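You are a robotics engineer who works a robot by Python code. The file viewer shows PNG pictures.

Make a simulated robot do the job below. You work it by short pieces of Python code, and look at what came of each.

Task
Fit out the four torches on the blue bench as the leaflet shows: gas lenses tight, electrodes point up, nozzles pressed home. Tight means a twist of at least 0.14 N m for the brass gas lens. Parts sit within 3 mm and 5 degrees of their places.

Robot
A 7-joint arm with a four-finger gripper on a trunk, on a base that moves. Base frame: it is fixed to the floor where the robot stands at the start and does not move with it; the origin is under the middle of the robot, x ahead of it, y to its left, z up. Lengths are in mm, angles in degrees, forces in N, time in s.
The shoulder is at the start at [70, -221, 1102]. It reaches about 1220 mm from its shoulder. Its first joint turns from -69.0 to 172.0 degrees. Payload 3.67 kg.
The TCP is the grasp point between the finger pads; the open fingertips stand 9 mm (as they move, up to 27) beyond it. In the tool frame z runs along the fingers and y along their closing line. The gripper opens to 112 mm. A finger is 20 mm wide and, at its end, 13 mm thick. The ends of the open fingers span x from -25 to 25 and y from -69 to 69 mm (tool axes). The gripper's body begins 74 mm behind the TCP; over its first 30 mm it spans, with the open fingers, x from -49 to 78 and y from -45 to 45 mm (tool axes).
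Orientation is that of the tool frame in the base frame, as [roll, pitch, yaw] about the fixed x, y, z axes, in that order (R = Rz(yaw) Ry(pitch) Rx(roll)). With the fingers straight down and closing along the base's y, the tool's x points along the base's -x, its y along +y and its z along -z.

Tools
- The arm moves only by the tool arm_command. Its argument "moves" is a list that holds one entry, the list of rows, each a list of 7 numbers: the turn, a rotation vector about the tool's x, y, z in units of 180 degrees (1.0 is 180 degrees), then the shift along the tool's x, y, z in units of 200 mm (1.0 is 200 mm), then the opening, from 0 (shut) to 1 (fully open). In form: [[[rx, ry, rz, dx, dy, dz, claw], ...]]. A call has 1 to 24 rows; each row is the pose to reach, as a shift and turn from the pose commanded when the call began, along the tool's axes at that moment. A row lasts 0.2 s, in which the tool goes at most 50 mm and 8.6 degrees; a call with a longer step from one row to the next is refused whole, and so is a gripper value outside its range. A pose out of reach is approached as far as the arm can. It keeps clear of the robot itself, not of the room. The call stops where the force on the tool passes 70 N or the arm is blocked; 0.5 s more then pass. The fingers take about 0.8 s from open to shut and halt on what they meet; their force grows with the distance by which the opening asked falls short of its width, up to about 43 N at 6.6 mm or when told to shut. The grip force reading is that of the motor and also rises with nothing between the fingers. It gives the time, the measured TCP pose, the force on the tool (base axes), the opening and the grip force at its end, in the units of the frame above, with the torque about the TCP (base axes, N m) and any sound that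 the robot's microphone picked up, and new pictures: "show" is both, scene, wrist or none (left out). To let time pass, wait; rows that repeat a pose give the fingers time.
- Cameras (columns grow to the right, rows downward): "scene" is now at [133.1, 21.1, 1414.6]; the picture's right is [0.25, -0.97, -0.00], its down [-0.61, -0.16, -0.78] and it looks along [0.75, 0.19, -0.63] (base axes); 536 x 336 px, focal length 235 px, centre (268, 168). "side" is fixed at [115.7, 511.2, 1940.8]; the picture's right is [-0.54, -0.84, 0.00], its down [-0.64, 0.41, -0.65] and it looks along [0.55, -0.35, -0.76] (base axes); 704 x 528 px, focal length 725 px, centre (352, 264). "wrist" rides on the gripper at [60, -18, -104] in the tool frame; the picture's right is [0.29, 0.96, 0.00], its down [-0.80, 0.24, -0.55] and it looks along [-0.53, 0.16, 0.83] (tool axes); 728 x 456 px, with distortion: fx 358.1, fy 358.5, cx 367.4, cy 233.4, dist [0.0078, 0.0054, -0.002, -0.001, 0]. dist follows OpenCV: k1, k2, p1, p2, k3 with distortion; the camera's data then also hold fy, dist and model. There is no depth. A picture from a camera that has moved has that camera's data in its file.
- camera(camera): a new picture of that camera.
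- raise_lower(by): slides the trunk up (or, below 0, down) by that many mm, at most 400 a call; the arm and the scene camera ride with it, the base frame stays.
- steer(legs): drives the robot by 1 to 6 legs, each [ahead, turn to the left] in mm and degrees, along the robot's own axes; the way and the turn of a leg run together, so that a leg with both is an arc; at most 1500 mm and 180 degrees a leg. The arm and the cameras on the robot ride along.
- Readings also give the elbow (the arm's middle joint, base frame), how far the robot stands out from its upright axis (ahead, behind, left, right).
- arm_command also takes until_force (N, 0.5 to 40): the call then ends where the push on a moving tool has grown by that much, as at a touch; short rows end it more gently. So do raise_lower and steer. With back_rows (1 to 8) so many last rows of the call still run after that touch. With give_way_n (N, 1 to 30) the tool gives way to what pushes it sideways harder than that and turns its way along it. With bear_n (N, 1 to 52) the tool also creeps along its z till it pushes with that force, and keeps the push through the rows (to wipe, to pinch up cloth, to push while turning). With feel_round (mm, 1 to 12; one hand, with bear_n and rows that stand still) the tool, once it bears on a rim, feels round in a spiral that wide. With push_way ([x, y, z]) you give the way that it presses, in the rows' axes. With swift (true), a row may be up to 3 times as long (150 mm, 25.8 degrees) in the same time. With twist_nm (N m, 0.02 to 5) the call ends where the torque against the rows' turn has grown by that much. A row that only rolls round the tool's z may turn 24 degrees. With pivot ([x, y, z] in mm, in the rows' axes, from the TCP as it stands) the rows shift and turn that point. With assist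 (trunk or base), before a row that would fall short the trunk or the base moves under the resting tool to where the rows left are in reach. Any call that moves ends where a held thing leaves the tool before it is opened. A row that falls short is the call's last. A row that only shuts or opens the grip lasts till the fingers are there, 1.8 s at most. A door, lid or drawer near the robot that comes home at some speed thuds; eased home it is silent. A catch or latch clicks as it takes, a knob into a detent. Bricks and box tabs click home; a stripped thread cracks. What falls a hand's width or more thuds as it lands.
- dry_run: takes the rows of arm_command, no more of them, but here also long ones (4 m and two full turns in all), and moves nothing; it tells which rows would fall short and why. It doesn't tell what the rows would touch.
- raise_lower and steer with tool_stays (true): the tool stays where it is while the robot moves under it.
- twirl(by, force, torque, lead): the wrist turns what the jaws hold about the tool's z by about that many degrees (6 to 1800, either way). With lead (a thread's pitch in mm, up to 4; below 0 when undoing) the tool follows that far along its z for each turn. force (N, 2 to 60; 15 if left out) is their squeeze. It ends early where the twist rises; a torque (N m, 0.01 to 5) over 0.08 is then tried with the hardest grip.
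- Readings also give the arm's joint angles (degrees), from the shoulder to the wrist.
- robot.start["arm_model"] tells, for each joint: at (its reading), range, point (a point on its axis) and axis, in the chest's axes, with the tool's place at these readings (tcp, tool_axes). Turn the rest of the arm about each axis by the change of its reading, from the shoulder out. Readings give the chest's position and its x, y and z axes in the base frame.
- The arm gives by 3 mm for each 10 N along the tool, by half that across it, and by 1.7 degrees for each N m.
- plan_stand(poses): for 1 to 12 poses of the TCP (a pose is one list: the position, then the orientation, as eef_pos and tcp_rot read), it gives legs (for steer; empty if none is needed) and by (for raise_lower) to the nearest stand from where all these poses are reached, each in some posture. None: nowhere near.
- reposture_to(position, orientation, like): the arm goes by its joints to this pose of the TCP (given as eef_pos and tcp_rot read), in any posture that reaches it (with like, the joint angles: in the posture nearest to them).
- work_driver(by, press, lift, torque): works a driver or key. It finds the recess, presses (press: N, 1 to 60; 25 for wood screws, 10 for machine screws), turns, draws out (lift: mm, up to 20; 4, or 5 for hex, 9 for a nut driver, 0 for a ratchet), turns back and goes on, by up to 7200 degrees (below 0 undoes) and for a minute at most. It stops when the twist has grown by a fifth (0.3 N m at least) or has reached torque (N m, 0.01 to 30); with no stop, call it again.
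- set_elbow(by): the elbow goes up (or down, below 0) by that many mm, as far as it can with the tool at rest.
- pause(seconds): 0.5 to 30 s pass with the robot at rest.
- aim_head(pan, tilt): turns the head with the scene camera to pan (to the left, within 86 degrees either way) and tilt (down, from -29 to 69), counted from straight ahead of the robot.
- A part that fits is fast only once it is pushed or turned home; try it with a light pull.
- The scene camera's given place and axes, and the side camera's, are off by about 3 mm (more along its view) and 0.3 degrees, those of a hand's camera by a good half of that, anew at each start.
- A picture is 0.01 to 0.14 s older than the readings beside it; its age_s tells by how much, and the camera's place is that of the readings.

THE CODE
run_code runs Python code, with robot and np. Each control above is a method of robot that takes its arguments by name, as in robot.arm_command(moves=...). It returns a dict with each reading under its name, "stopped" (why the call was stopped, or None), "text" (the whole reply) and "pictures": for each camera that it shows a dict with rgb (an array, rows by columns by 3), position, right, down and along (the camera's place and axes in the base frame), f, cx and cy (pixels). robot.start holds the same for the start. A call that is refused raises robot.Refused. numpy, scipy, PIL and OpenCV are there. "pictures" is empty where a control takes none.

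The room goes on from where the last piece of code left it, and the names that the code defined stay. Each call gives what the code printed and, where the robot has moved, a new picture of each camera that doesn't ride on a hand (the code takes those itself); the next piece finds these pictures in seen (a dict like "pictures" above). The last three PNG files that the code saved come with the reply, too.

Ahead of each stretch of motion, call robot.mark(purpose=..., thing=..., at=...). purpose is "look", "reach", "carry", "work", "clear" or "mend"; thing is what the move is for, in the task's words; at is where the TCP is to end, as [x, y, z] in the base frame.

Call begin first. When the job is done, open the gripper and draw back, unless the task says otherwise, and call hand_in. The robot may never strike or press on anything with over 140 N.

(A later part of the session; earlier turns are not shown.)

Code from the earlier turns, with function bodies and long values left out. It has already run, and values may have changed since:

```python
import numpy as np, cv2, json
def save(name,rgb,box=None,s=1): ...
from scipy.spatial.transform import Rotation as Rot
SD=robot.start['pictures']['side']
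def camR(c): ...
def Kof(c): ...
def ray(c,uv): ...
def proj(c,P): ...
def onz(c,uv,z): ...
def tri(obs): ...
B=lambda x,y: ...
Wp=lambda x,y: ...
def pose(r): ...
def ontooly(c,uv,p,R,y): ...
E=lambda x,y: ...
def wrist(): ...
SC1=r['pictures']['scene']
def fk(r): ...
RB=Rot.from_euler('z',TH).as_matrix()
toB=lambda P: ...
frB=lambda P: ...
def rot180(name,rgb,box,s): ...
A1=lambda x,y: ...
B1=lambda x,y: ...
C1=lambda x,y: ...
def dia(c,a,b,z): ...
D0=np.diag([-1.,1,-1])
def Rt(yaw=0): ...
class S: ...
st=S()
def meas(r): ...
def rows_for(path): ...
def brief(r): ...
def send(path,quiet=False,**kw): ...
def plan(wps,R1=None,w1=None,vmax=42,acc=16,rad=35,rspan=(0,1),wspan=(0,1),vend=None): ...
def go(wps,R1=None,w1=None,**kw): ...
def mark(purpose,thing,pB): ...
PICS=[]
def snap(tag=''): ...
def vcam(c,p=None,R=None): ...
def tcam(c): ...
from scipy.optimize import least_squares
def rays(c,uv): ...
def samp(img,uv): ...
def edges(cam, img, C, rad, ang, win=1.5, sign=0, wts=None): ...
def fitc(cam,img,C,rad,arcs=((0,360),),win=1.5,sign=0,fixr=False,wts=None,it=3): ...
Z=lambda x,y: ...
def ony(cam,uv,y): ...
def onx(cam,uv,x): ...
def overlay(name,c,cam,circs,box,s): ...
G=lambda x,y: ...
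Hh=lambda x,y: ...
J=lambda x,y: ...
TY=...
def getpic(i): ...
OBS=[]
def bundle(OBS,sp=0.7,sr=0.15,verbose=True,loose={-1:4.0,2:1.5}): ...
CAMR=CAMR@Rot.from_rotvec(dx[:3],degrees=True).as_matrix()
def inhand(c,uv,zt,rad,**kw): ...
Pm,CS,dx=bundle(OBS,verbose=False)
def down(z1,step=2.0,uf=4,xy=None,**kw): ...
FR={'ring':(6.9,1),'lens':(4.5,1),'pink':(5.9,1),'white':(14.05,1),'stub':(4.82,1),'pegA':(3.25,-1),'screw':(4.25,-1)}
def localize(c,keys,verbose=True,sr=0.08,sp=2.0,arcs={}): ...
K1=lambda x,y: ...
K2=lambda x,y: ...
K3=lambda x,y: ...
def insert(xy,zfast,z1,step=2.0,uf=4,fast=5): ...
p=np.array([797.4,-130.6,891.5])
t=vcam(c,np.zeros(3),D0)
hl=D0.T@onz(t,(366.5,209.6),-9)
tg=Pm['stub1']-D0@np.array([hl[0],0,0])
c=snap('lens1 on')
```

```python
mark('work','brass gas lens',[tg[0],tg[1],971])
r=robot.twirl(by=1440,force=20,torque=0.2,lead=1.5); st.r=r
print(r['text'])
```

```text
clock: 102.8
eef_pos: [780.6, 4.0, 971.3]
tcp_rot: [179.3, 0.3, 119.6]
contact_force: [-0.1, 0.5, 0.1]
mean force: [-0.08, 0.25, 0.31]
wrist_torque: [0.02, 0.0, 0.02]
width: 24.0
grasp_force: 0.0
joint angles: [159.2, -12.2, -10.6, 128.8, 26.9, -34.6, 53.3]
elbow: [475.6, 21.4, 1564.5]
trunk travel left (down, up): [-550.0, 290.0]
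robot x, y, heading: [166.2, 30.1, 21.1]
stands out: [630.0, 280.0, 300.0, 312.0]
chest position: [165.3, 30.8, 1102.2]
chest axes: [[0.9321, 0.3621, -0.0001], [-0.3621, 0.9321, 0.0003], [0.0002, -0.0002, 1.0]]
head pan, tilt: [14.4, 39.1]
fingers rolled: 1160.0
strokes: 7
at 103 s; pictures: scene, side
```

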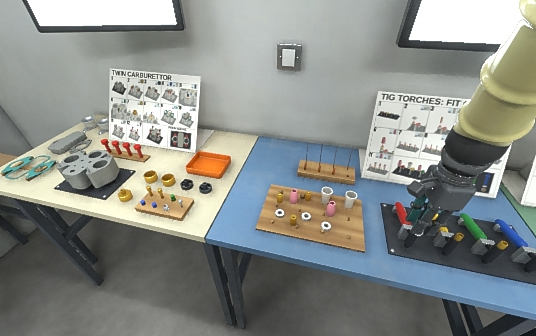

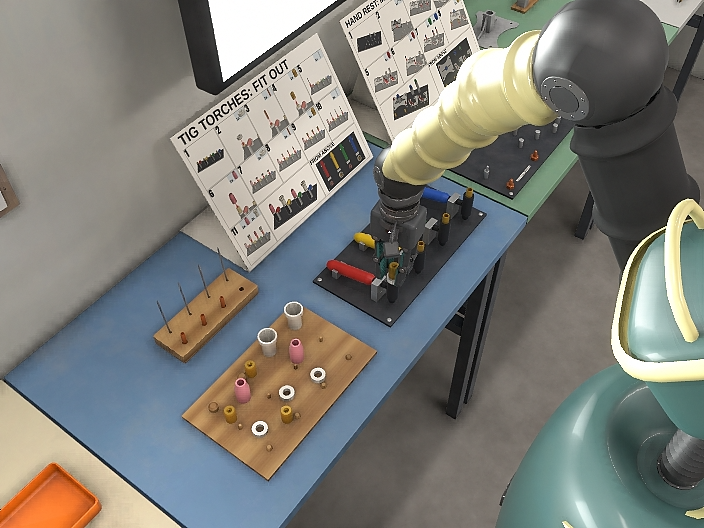

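```python
print(r['stopped'],[k for k in r.keys()])
def resync(r):
    p,R=meas(r); st.p=p; st.R=R; st.w=r['width']; st.r=r
resync(r)
c=snap('after twirl'); save('w.png',c['rgb'],None,2); save('a.png',c['rgb'],(310,110,430,260),8)
print(Rot.from_matrix(st.R@D0).as_euler('xyz',degrees=True),Rot.from_matrix(RB.T@camR(c).T@CAMR@D0).as_euler('xyz',degrees=True),Rot.from_matrix(RB.T@fk(r)[1]@D0).as_euler('xyz',degrees=True),toB(fk(r)[0]))
```

```text
None ['stopped', 'text', 'clock', 'eef_pos', 'tcp_rot', 'contact_force', 'mean force', 'wrist_torque', 'width', 'grasp_force', 'joint angles', 'elbow', 'trunk travel left (down, up)', 'robot x, y, heading', 'stands out', 'chest position', 'chest axes', 'head pan, tilt', 'fingers rolled', 'strokes', 'pictures']
pic 17 after twirl cam in cmd tool [  61.11  -16.96 -104.24]
[  0.7  -0.3 -81.6] [  0.33  -0.28 -81.53] [  0.63  -0.32 -81.59] [ 728.11 -278.58  971.61]
at 103 s; pictures: w.png, a.png
```

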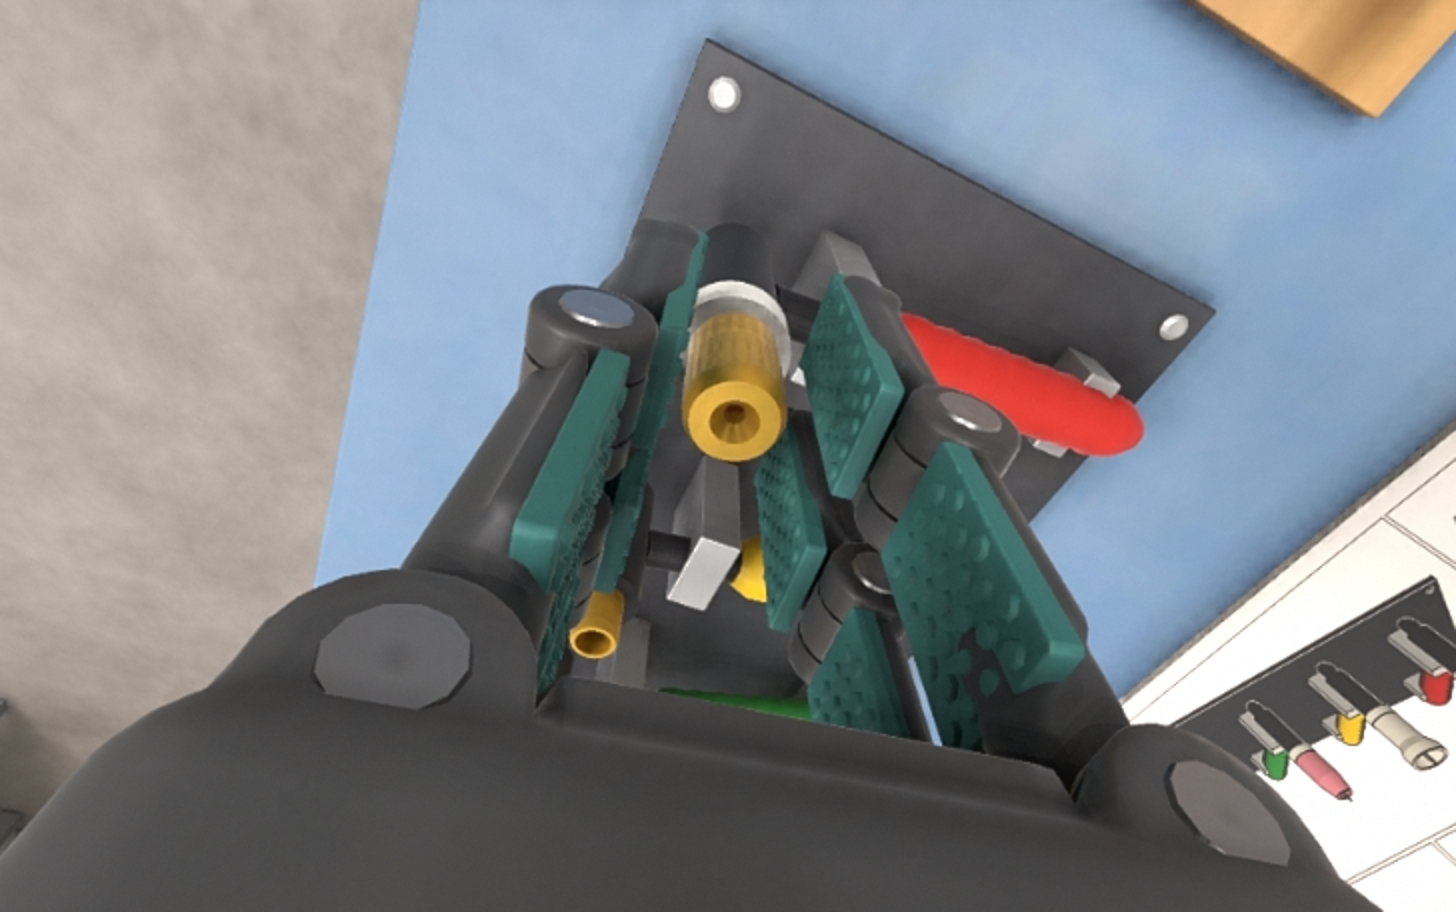

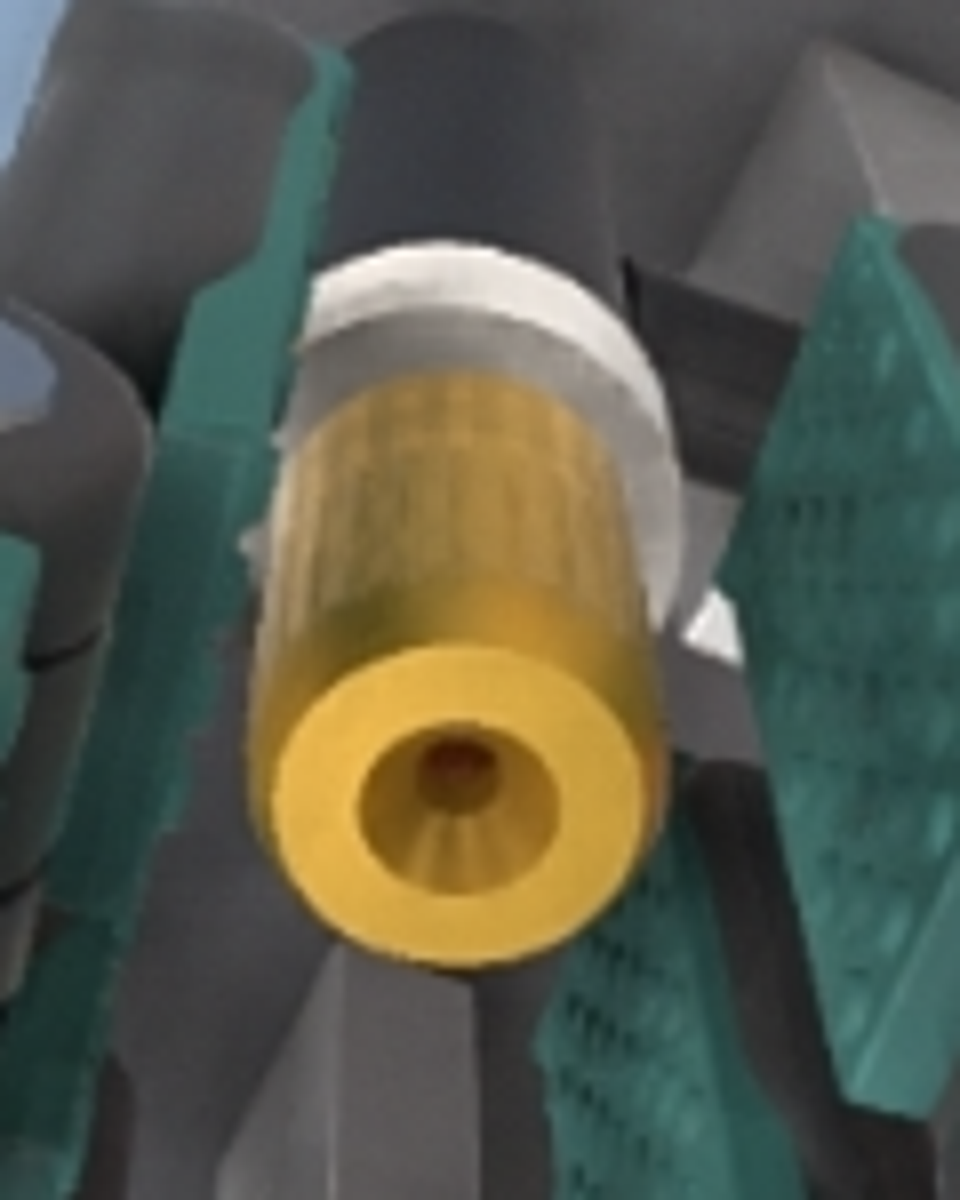

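```python
r=robot.twirl(by=720,force=20,torque=0.2,lead=1.0); resync(r)
print(r['text'])
```

```text
clock: 135.6
eef_pos: [780.0, 3.3, 971.1]
tcp_rot: [-179.6, 0.0, -105.5]
contact_force: [-0.1, -0.2, 0.3]
mean force: [0.32, -0.44, 0.41]
wrist_torque: [0.03, 0.01, 0.05]
width: 23.4
grasp_force: 0.0
joint angles: [158.4, 25.8, 12.3, 128.6, -45.0, -42.5, -14.4]
elbow: [585.7, -281.5, 1529.0]
trunk travel left (down, up): [-550.0, 290.0]
robot x, y, heading: [166.2, 30.1, 21.1]
stands out: [633.0, 280.0, 300.0, 527.0]
chest position: [165.4, 30.7, 1102.6]
chest axes: [[0.9321, 0.3621, -0.0002], [-0.3621, 0.9321, 0.0004], [0.0003, -0.0003, 1.0]]
head pan, tilt: [14.4, 39.1]
fingers rolled: 278.0
strokes: 4
stopped: the twist at the wrist rose to the torque asked for
at 136 s; pictures: scene, side
```

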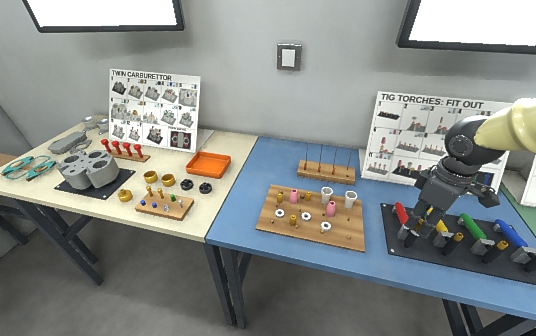

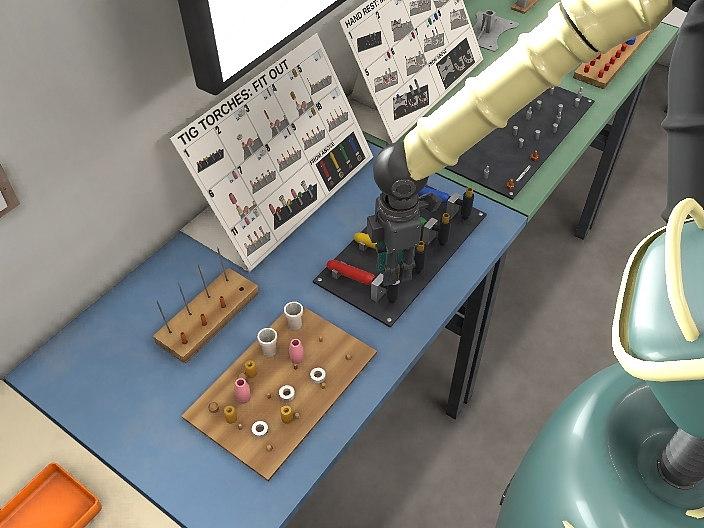

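```python
print(robot.dry_run(moves=[[[0,0,0,0,0,0,0.2]]]))
def eul(R): return Rot.from_matrix(R@D0).as_euler('xyz',degrees=True)
c=snap('after twirl 2'); save('w.png',c['rgb'],None,2)
print(eul(st.R),eul(RB.T@camR(c).T@CAMR),eul(RB.T@fk(r)[1]),toB(fk(r)[0]),st.p)
for zt in (8,9,10): print(inhand(c,Wp(732,420),zt,4.55,sign=1))
```

```text
{'stopped': None, 'text': 'every row is in reach', 'every row is in reach': '', 'pictures': {}}
pic 18 after twirl 2 cam in cmd tool [  58.28  -18.44 -102.87]
[-0.4  0.  53.3] [-0.68  0.02 53.25] [-0.41 -0.02 53.36] [ 728.76 -278.17  970.82] [ 728.41 -278.99  971.1 ]
(array([-0.48, -0.3 ,  8.  ]), 4.57, 0.011)
(array([-1.03, -0.13,  9.  ]), 4.61, 0.022)
(array([-1.59,  0.04, 10.  ]), 4.65, 0.013)
at 136 s; pictures: scene, side, w.png
```

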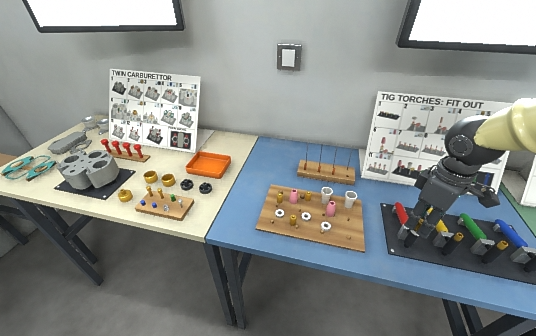

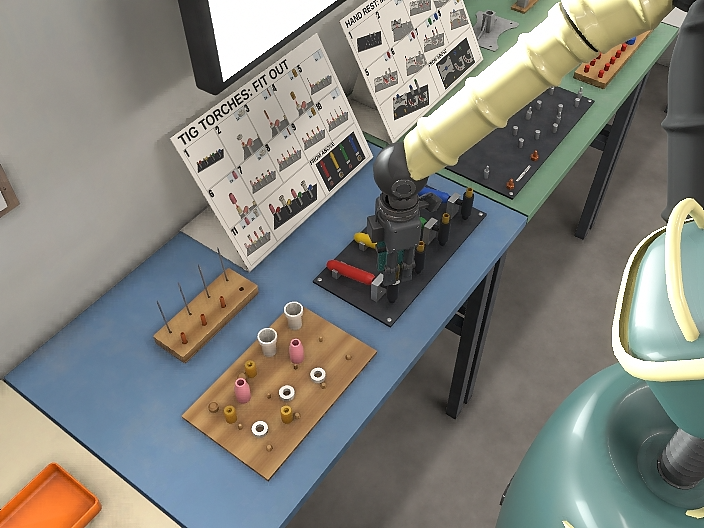

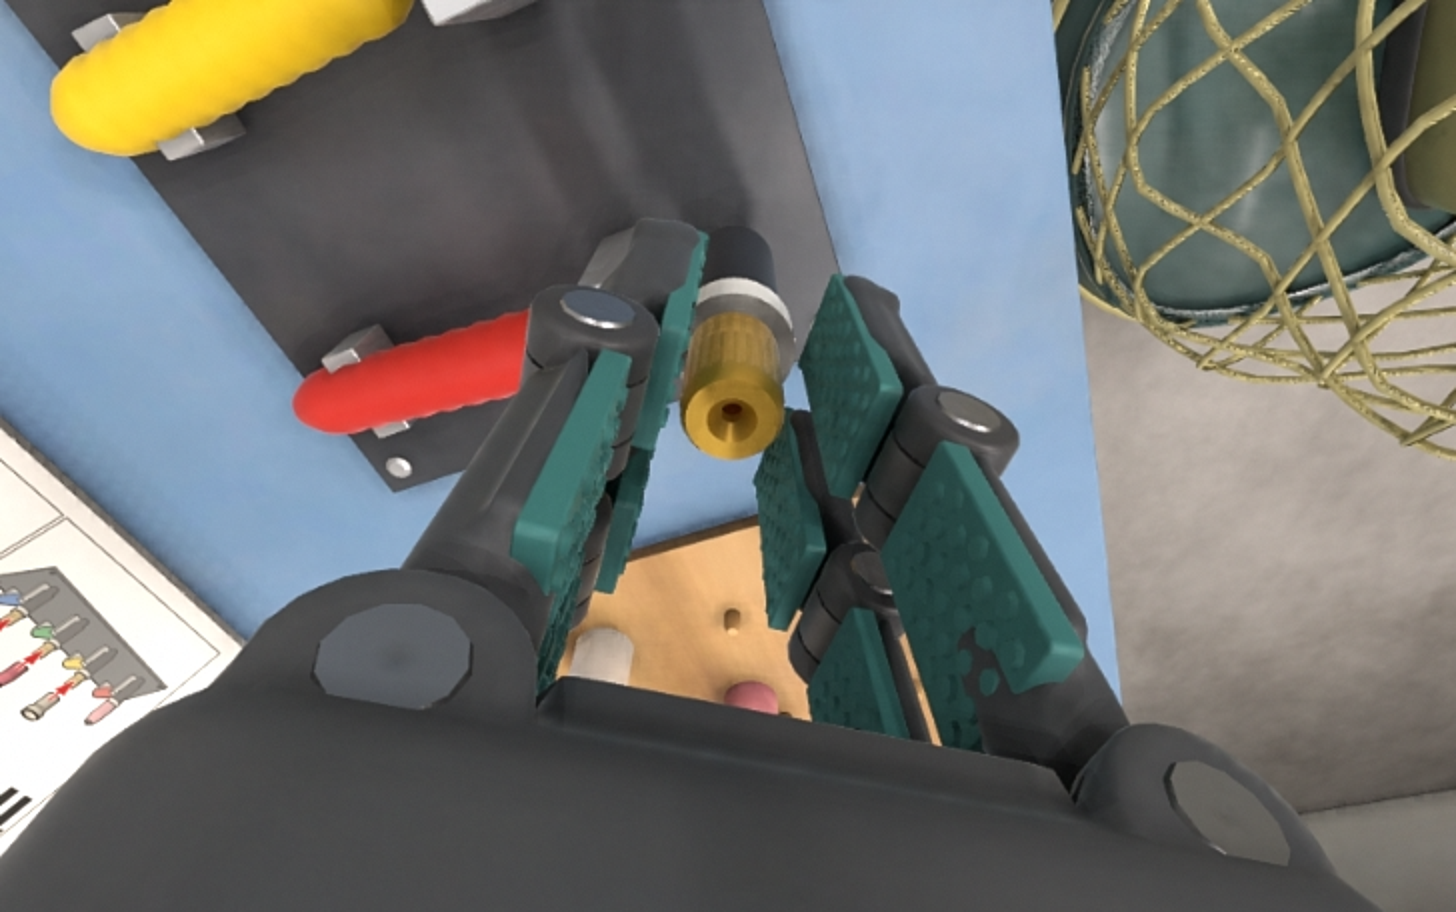

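```python
st.p=np.array([729.2,-278.7,971.]); st.R=Rt(53.3)
mark('reach','electrode',[1029,-124,972])
go([[729.2,-278.7,1015],[800,-200,1020],[915,-110,1005]],R1=Rt(0),w1=26,rad=35,rspan=(0.1,0.95))
c=snap('way to e1'); save('w.png',c['rgb'],None,2)
print(eul(meas(st.r)[1]),eul(RB.T@camR(c).T@CAMR),eul(RB.T@fk(st.r)[1]),toB(fk(st.r)[0]),st.r['elbow'])
```

```text
t 138.2 cmd [ 915. -110. 1005.] meas [ 915.5  -110.23 1005.4 ] drot [-0.4 -0.6 -0.1] F [-0.18  0.93  0.3 ] T [0.01 0.03 0.04] w 25.9 g 0.0 j7 25.3 stop None ["joints allow a turn about the tool's z of: [80.0, -230.0]"]
pic 19 way to e1 cam in cmd tool [  61.08  -16.03 -105.  ]
[-0.4 -0.6 -0.1] [-0.69 -0.49 -0.19] [-0.4  -0.67 -0.14] [ 914.7  -109.95 1006.66] [611.2, -41.6, 1512.0]
at 138 s; pictures: scene, side, w.png
```

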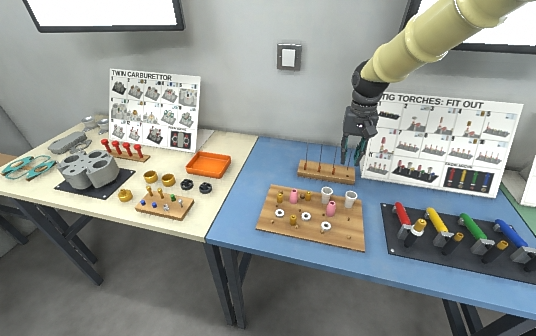

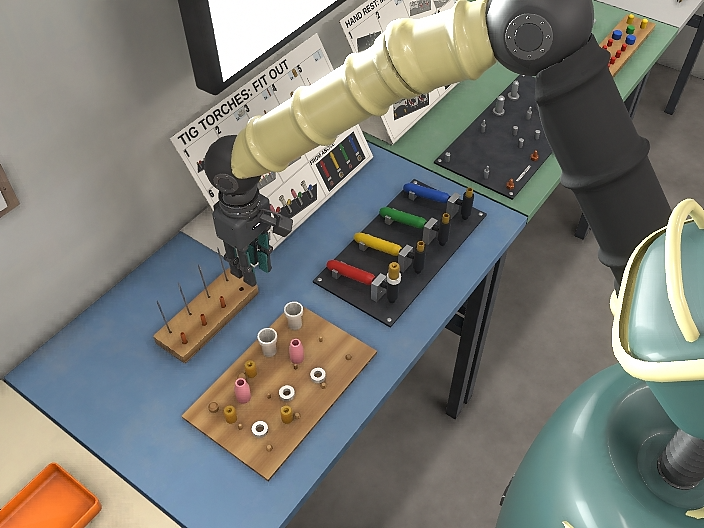

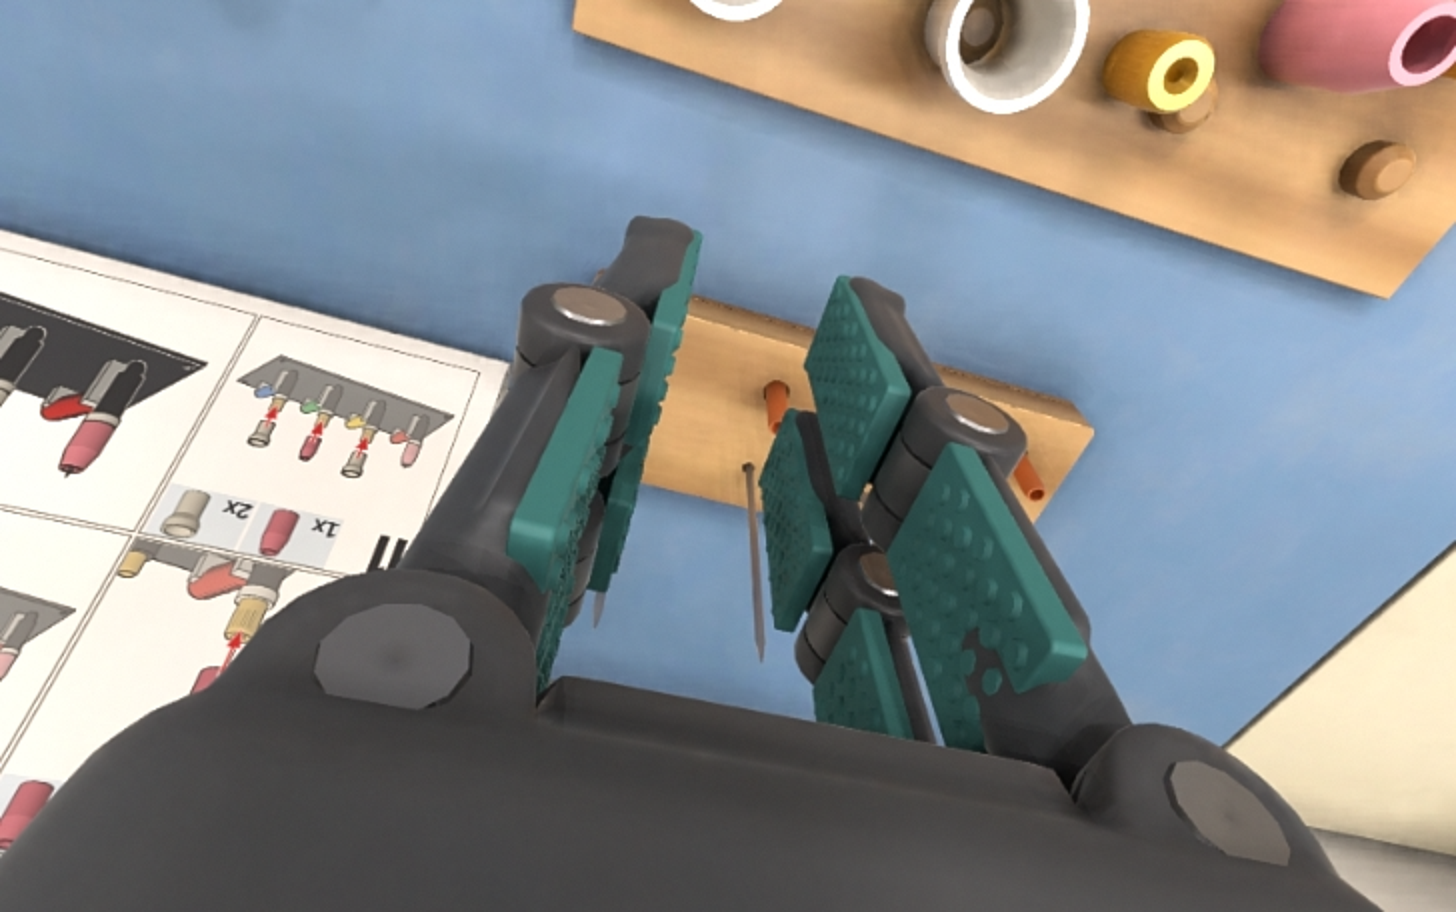

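```python
c19=PICS[19]
save('a.png',c19['rgb'],(280,180,410,340),8)
save('b.png',c19['rgb'],(480,190,570,280),8)
```

```text
at 138 s; pictures: a.png, b.png
```

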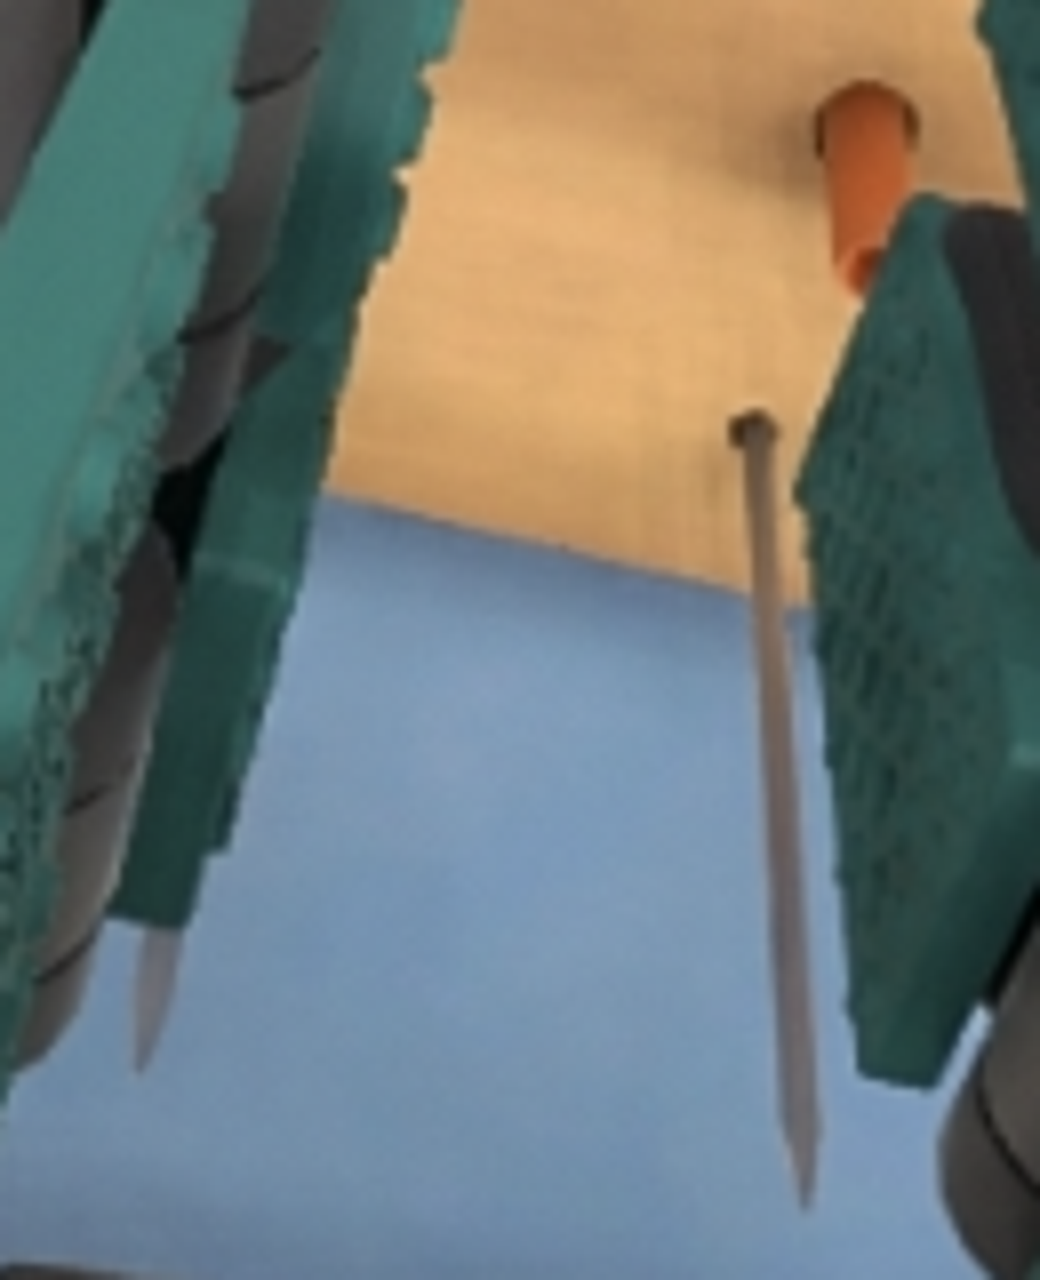

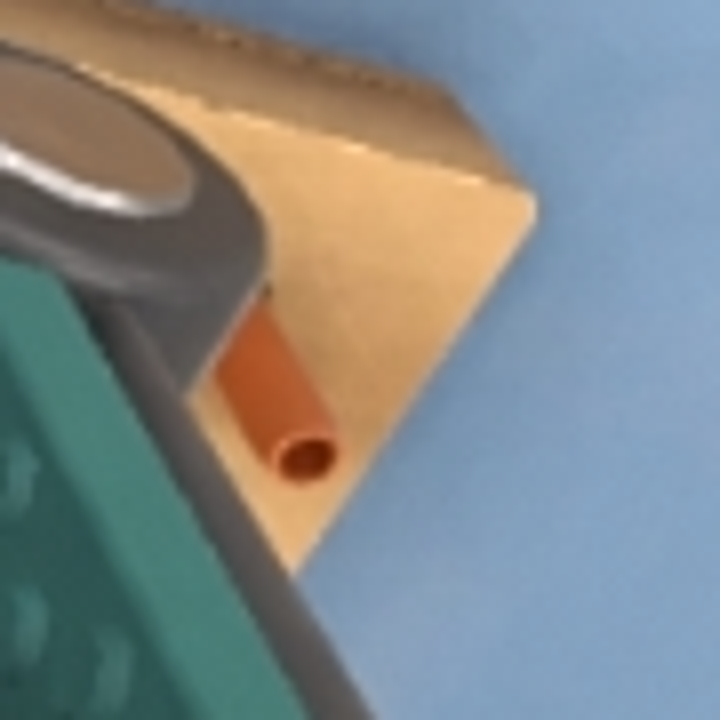

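```python
K4=lambda x,y:(280+x/8-.5,180+y/8-.5); K5=lambda x,y:(480+x/8-.5,190+y/8-.5)
TY.update({'col':(895.5,),'colh':(869.7,),'etip':(966.5,),'eh':(869.7,),'rk':(869.7,)})
c19['cR']=Rot.from_euler('xyz',[-0.5,-0.58,-0.14],degrees=True).as_matrix()@D0
N=[(0,'col1',C1(236,349)),(0,'col2',C1(569,432)),(0,'col3',C1(888,512)),(0,'col4',C1(1194,589)),
(0,'etip1',C1(108,858)),(0,'etip2',C1(476,938)),(0,'etip3',C1(826,1012)),(0,'etip4',C1(1163,1085)),
(0,'eh1',C1(240,458)),(0,'eh2',C1(544,531)),(0,'eh3',C1(835,603)),(0,'eh4',C1(1119,671)),(0,'rk1',C1(1366,438)),
(7,'col1',K1(235,292)),(7,'etip1',K1(86,1349)),(7,'eh1',K1(149,535)),(7,'col4',K2(446,425)),(7,'etip4',K2(625,1325)),(7,'eh4',K2(150,561)),(7,'rk1',K2(648,178)),
(8,'col1',K3(341,583)),(8,'eh1',K3(211,780)),(8,'col4',Wp(1348,618)),(8,'col3',Wp(1157,571)),(8,'eh4',Wp(1189,639)),(8,'rk1',Wp(1411,506)),
(19,'etip1',K4(139,1080)),(19,'etip2',K4(807,1218)),(19,'eh2',K4(752,431)),(19,'col4',K5(306,459)),(19,'rk1',K5(541,197)),(19,'bc3',Wp(573,31)),(19,'bc4',Wp(1389,299))]
OBS2=OBS+[(i,k,np.array(q),0.3 if k[:2] in('co','eh') else 0.5) for i,k,q in N]
cam=vcam(c19)
for k,arcs in [('lens4',((0,360),)),('white2',((-50,80),))]:
    rad,sg=FR[k[:-1]]; C,rr,e,_=fitc(cam,c19['rgb'],Pm[k],rad,arcs=arcs,sign=sg,win=2.0,fixr=(k=='white2')); print(k,C-Pm[k],rr,e); OBS2.append((19,k,proj(cam,C),0.3))
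for i in (5,10,15,16):
    OBS2+=[(i,k,q,0.5 if 'screw' in k else 0.2) for k,q in PICS[i]['ob']]
Pm2,CS2,dx=bundle(OBS2,sp=0.6,sr=0.12,loose={-1:4.0,2:1.5,19:1.5,16:1.0})
```

```text
lens4 [-0.37 -0.34  0.  ] 4.44 0.005
white2 [-0.77  0.28  0.  ] 14.05 0.073
rms 0.5721818655486992
-1 [-0.31  0.98 -0.09 -0.15 -0.07 -0.04]
0 [-0.27 -0.08 -0.28 -0.04 -0.07  0.04]
1 [-0.    0.41  0.25 -0.01  0.1  -0.03]
2 [-0.04  0.83  1.76 -0.09 -0.08  0.01]
3 [-0.11 -0.77  0.44  0.13 -0.09  0.04]
4 [ 0.13  0.27  0.11  0.06 -0.06  0.  ]
5 [ 0.24 -0.01 -0.29 -0.02 -0.02 -0.02]
7 [-0.13  0.28 -0.37 -0.04  0.06  0.  ]
8 [ 0.43 -0.43 -0.23 -0.02 -0.   -0.09]
10 [-0.16 -0.14  0.25  0.    0.09  0.  ]
15 [-0.1   0.2  -0.03 -0.04  0.05  0.04]
16 [ 0.18  0.06 -0.36  0.03 -0.01  0.07]
19 [-0.37 -0.09  0.2   0.1  -0.01  0.07]
camrot,pp [-0.02  0.03  0.01 -0.1   0.1 ]
bc1 [ 689.3  -174.01  854.65]
bc2 [687.11 124.47 854.65]
bc3 [ 879.44 -172.7   854.65]
bc4 [877.83 127.8  854.65]
col1 [ 970.96 -127.86  895.93]
col2 [970.48 -77.78 895.93]
col3 [970.21 -28.19 895.93]
col4 [970.27  21.94 895.93]
eh1 [1006.74 -127.86  870.33]
eh2 [1006.31  -78.    870.33]
eh3 [1006.25  -28.24  870.33]
eh4 [1006.35   21.98  870.33]
etip1 [1009.26 -123.52  967.36]
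etip2 [1009.32  -73.64  967.36]
etip3 [1008.87  -23.7   967.36]
etip4 [1009.03   26.45  967.36]
lens1 [ 797.38 -130.52  883.68]
lens2 [732.19  25.43 883.68]
lens3 [806.94  80.41 883.68]
lens4 [839.03  -5.29 883.68]
pegA1 [ 722.1  -131.85  861.43]
pegA2 [721.78 -59.75 861.43]
pegA4 [721.25  84.25 861.43]
pink1 [795.01 -77.08 902.76]
pink2 [817.85  38.17 902.76]
ring1 [ 751.25 -129.26  864.66]
ring2 [740.94 -68.52 864.66]
ring3 [761.47  -9.16 864.66]
ring4 [753.69  69.08 864.66]
rk1 [950.59  46.11 869.29]
screw1 [ 710.84 -243.8   854.99]
screw2 [ 874.43 -243.3   854.99]
stub1 [ 729.82 -278.6   941.79]
stub2 [ 730.16 -368.74  941.79]
white1 [ 844.36 -131.55  901.74]
white2 [844.01 -59.24 901.74]
at 138 s; pictures: none, as the robot has not moved
```

```python
Pm.update(Pm2)
st.p=st.p+np.array([-0.37,-0.09,0.2]); st.R=Rot.from_euler('xyz',[-0.4,-0.59,-0.07],degrees=True).as_matrix()@D0
def Rlean(d,yaw=0):
    d=np.array(d,float); d/=np.linalg.norm(d); ax=np.cross([0,0,1],d); s=np.linalg.norm(ax)
    return Rot.from_rotvec(ax/s*np.arcsin(s)).as_matrix()@Rt(yaw)
LE=np.array([0.023,0.0374,1]); RE=Rlean(LE); up=-RE[:,2]
HE=np.array([17,0,7.])
tg=Pm['etip1']-RE@HE; print(tg)
mark('reach','electrode',tg)
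go([tg+up*35,tg],R1=RE,w1=22,rad=14,rspan=(0,0.7),acc=12)
c=snap('e1 pre'); save('w.png',c['rgb'],None,2); save('a.png',c['rgb'],(330,40,430,200),8)
print(eul(st.R),eul(meas(st.r)[1]),eul(RB.T@camR(c).T@CAMR),eul(RB.T@fk(st.r)[1]))
```

```text
[1026.42 -123.26  973.96]
t 139.7 cmd [1004.12 -119.83 1005.5 ] meas [1004.12 -119.83 1005.5 ] drot [0.44 0.58 0.01] F [ 1.56 -0.39  0.1 ] T [-0.   -0.03  0.  ] w 22.8 g 0.1 j7 21.9 stop stopped in row 6: the arm was blocked; the commanded pose is now the measured one ["joints allow a turn about the tool's z of: [100.0, -220.0]", 'the forearm leant on something, up to 30 N', 'stops so far: 1', 'stopped in row 6: the arm was blocked; the commanded pose is now the measured one']
pic 20 e1 pre cam in cmd tool [  58.21  -15.87 -104.47]
[-2.14  1.32 -0.02] [-1.7  1.9 -0. ] [-2.1   1.9  -0.01] [-1.73  1.8   0.05]
at 140 s; pictures: scene, side, w.png, a.png
```

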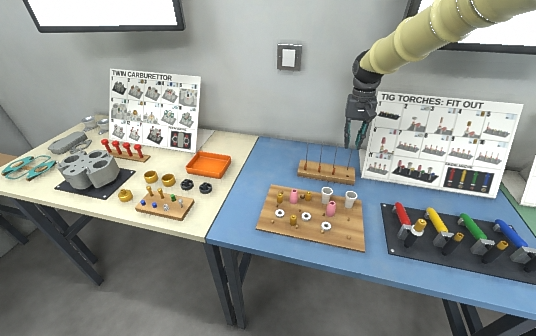

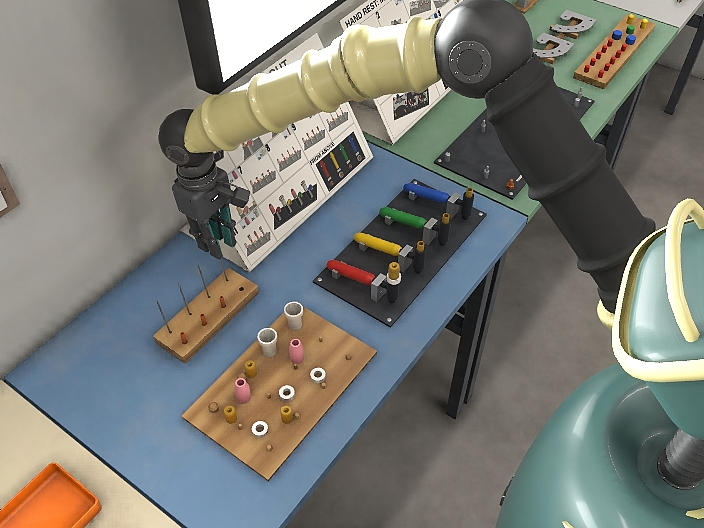

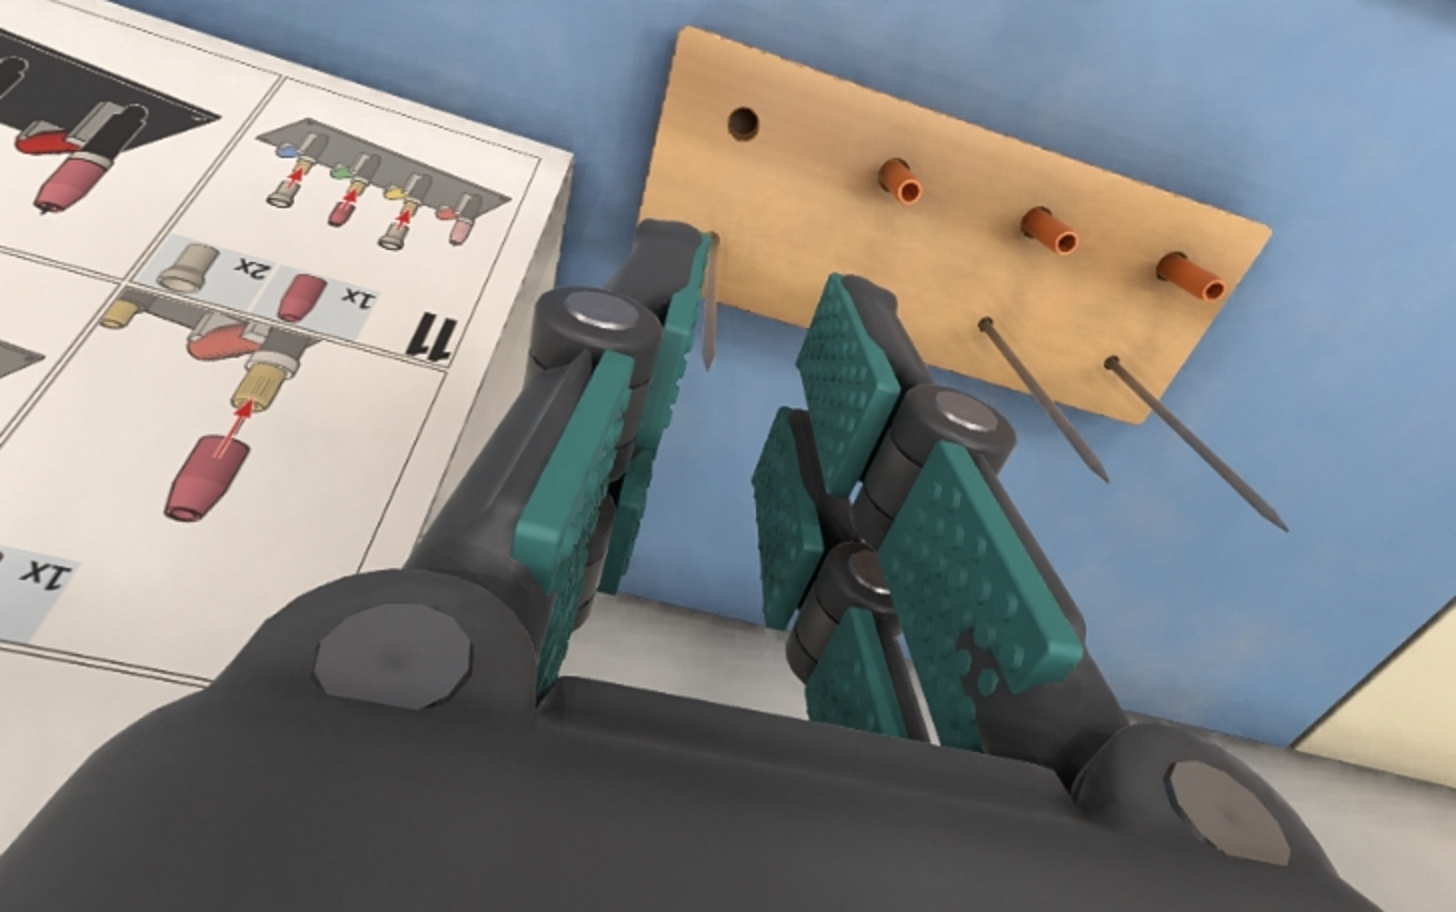

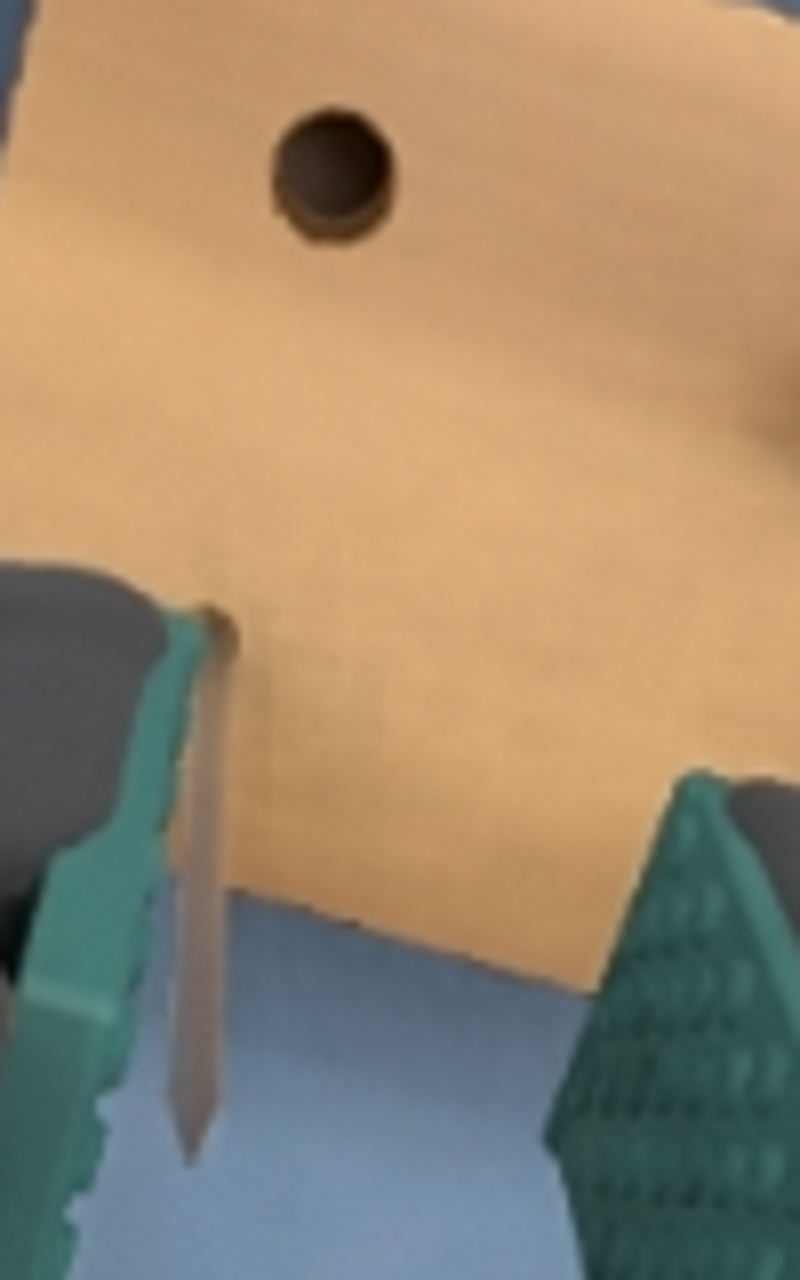

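```python
print(st.r['text'])
sdn=robot.camera(camera='side')['pictures']['side']; scn=robot.camera(camera='scene')['pictures']['scene']
save('a.png',sdn['rgb'],(140,0,340,200),6); save('b.png',scn['rgb'],(335,0,485,130),8)
def calib(c,obs,sp=3,sr=0.3):
    base=dict(c); base['position']=toB(c['position']); M0=camR(c)@RB
    def mk(x):
        M=M0@Rot.from_rotvec(x[3:],degrees=True).as_matrix(); d=dict(base); d.update(position=base['position']+x[:3],right=M[0],down=M[1],along=M[2]); return d
    f=lambda x:np.r_[np.concatenate([(proj(mk(x),Pm[k])-np.array(q))/0.4 for k,q in obs.items()]),x[:3]/sp,x[3:]/sr]
    s=least_squares(f,np.zeros(6),loss='soft_l1'); print(s.x,np.sqrt(np.mean(s.fun**2))); return mk(s.x)
SDc=calib(SD,{'lens1':B(697,634),'lens2':B(585,961),'lens3':B(358,960),'lens4':B(440,777),'ring1':B(778,710),'ring2':B(711,817),'ring3':B(587,888),'ring4':B(479,1032),'pink1':B(622,689),'pink2':B(402,848),'white1':B(614,553),'white2':B(510,659),'stub1':G(338,981),'stub2':G(609,682),'etip1':E(727,120),'etip2':E(534,295),'etip4':E(124,655),'eh1':E(822,453),'eh4':E(254,970),'screw1':B(997,599),'screw2':B(719,438),'bc1':B(947,724),'bc4':B(168,987)})
F1=lambda x,y:(180+x/5-.5,30+y/5-.5)
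SCc=calib(SC1,{'ring1':F1(840,985),'ring2':F1(730,978),'ring3':F1(631,930),'ring4':F1(498,914),'white1':F1(857,825),'white2':F1(735,803),'pink1':F1(762,864),'pink2':F1(572,802),'stub1':Hh(347,334),'stub2':Hh(727,406),'screw1':Hh(113,544),'screw2':Hh(40,137),'bc2':F1(379,995),'bc4':F1(456,773)})
print('white corner',tri([(SDc,(160+510/8-.5,658/8-.5)),(SCc,(408.3,39.5))]))
print('frame corner',tri([(SDc,(160+452/8-.5,762/8-.5)),(SCc,(370+27.8-.5,10+37.2-.5))]))
for nm,q in [('stub3',G(863,402)),('stub4',G(1098,146))]: print(nm,onz(SDc,q,941.8))
```

```text
clock: 139.7
eef_pos: [979.5, 251.4, 1005.5]
tcp_rot: [-178.3, -1.9, -158.8]
contact_force: [1.6, 0.2, 0.1]
wrist_torque: [0.01, -0.03, 0.0]
width: 22.8
grasp_force: 0.1
joint angles: [137.1, 1.7, 18.1, 83.1, -17.2, -59.1, 21.9]
elbow: [668.9, -14.6, 1461.0]
joints allow a turn about the tool's z of: [100.0, -220.0]
the forearm leant on something, up to 30 N
trunk travel left (down, up): [-550.0, 290.0]
robot x, y, heading: [166.2, 30.1, 21.1]
stands out: [910.0, 280.0, 300.0, 300.0]
chest position: [165.4, 31.1, 1102.6]
chest axes: [[0.9321, 0.3623, -0.0003], [-0.3623, 0.9321, 0.0], [0.0002, 0.0001, 1.0]]
head pan, tilt: [14.4, 39.1]
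stops so far: 1
stopped in row 6: the arm was blocked; the commanded pose is now the measured one
[-0.72  2.06  0.54 -0.18 -0.02 -0.09] 0.8933315818845502
[-0.57 -2.37 -1.61  0.13 -0.2   0.06] 0.5097463268914961
white corner (array([ 987.51, -180.69, 1296.58]), [0.85, 0.85])
frame corner (array([ 990.1 , -163.47, 1280.53]), [2.41, 2.41])
stub3 [ 730.08 -459.44  941.8 ]
stub4 [ 729.84 -548.03  941.8 ]
at 140 s; pictures: a.png, b.png
```

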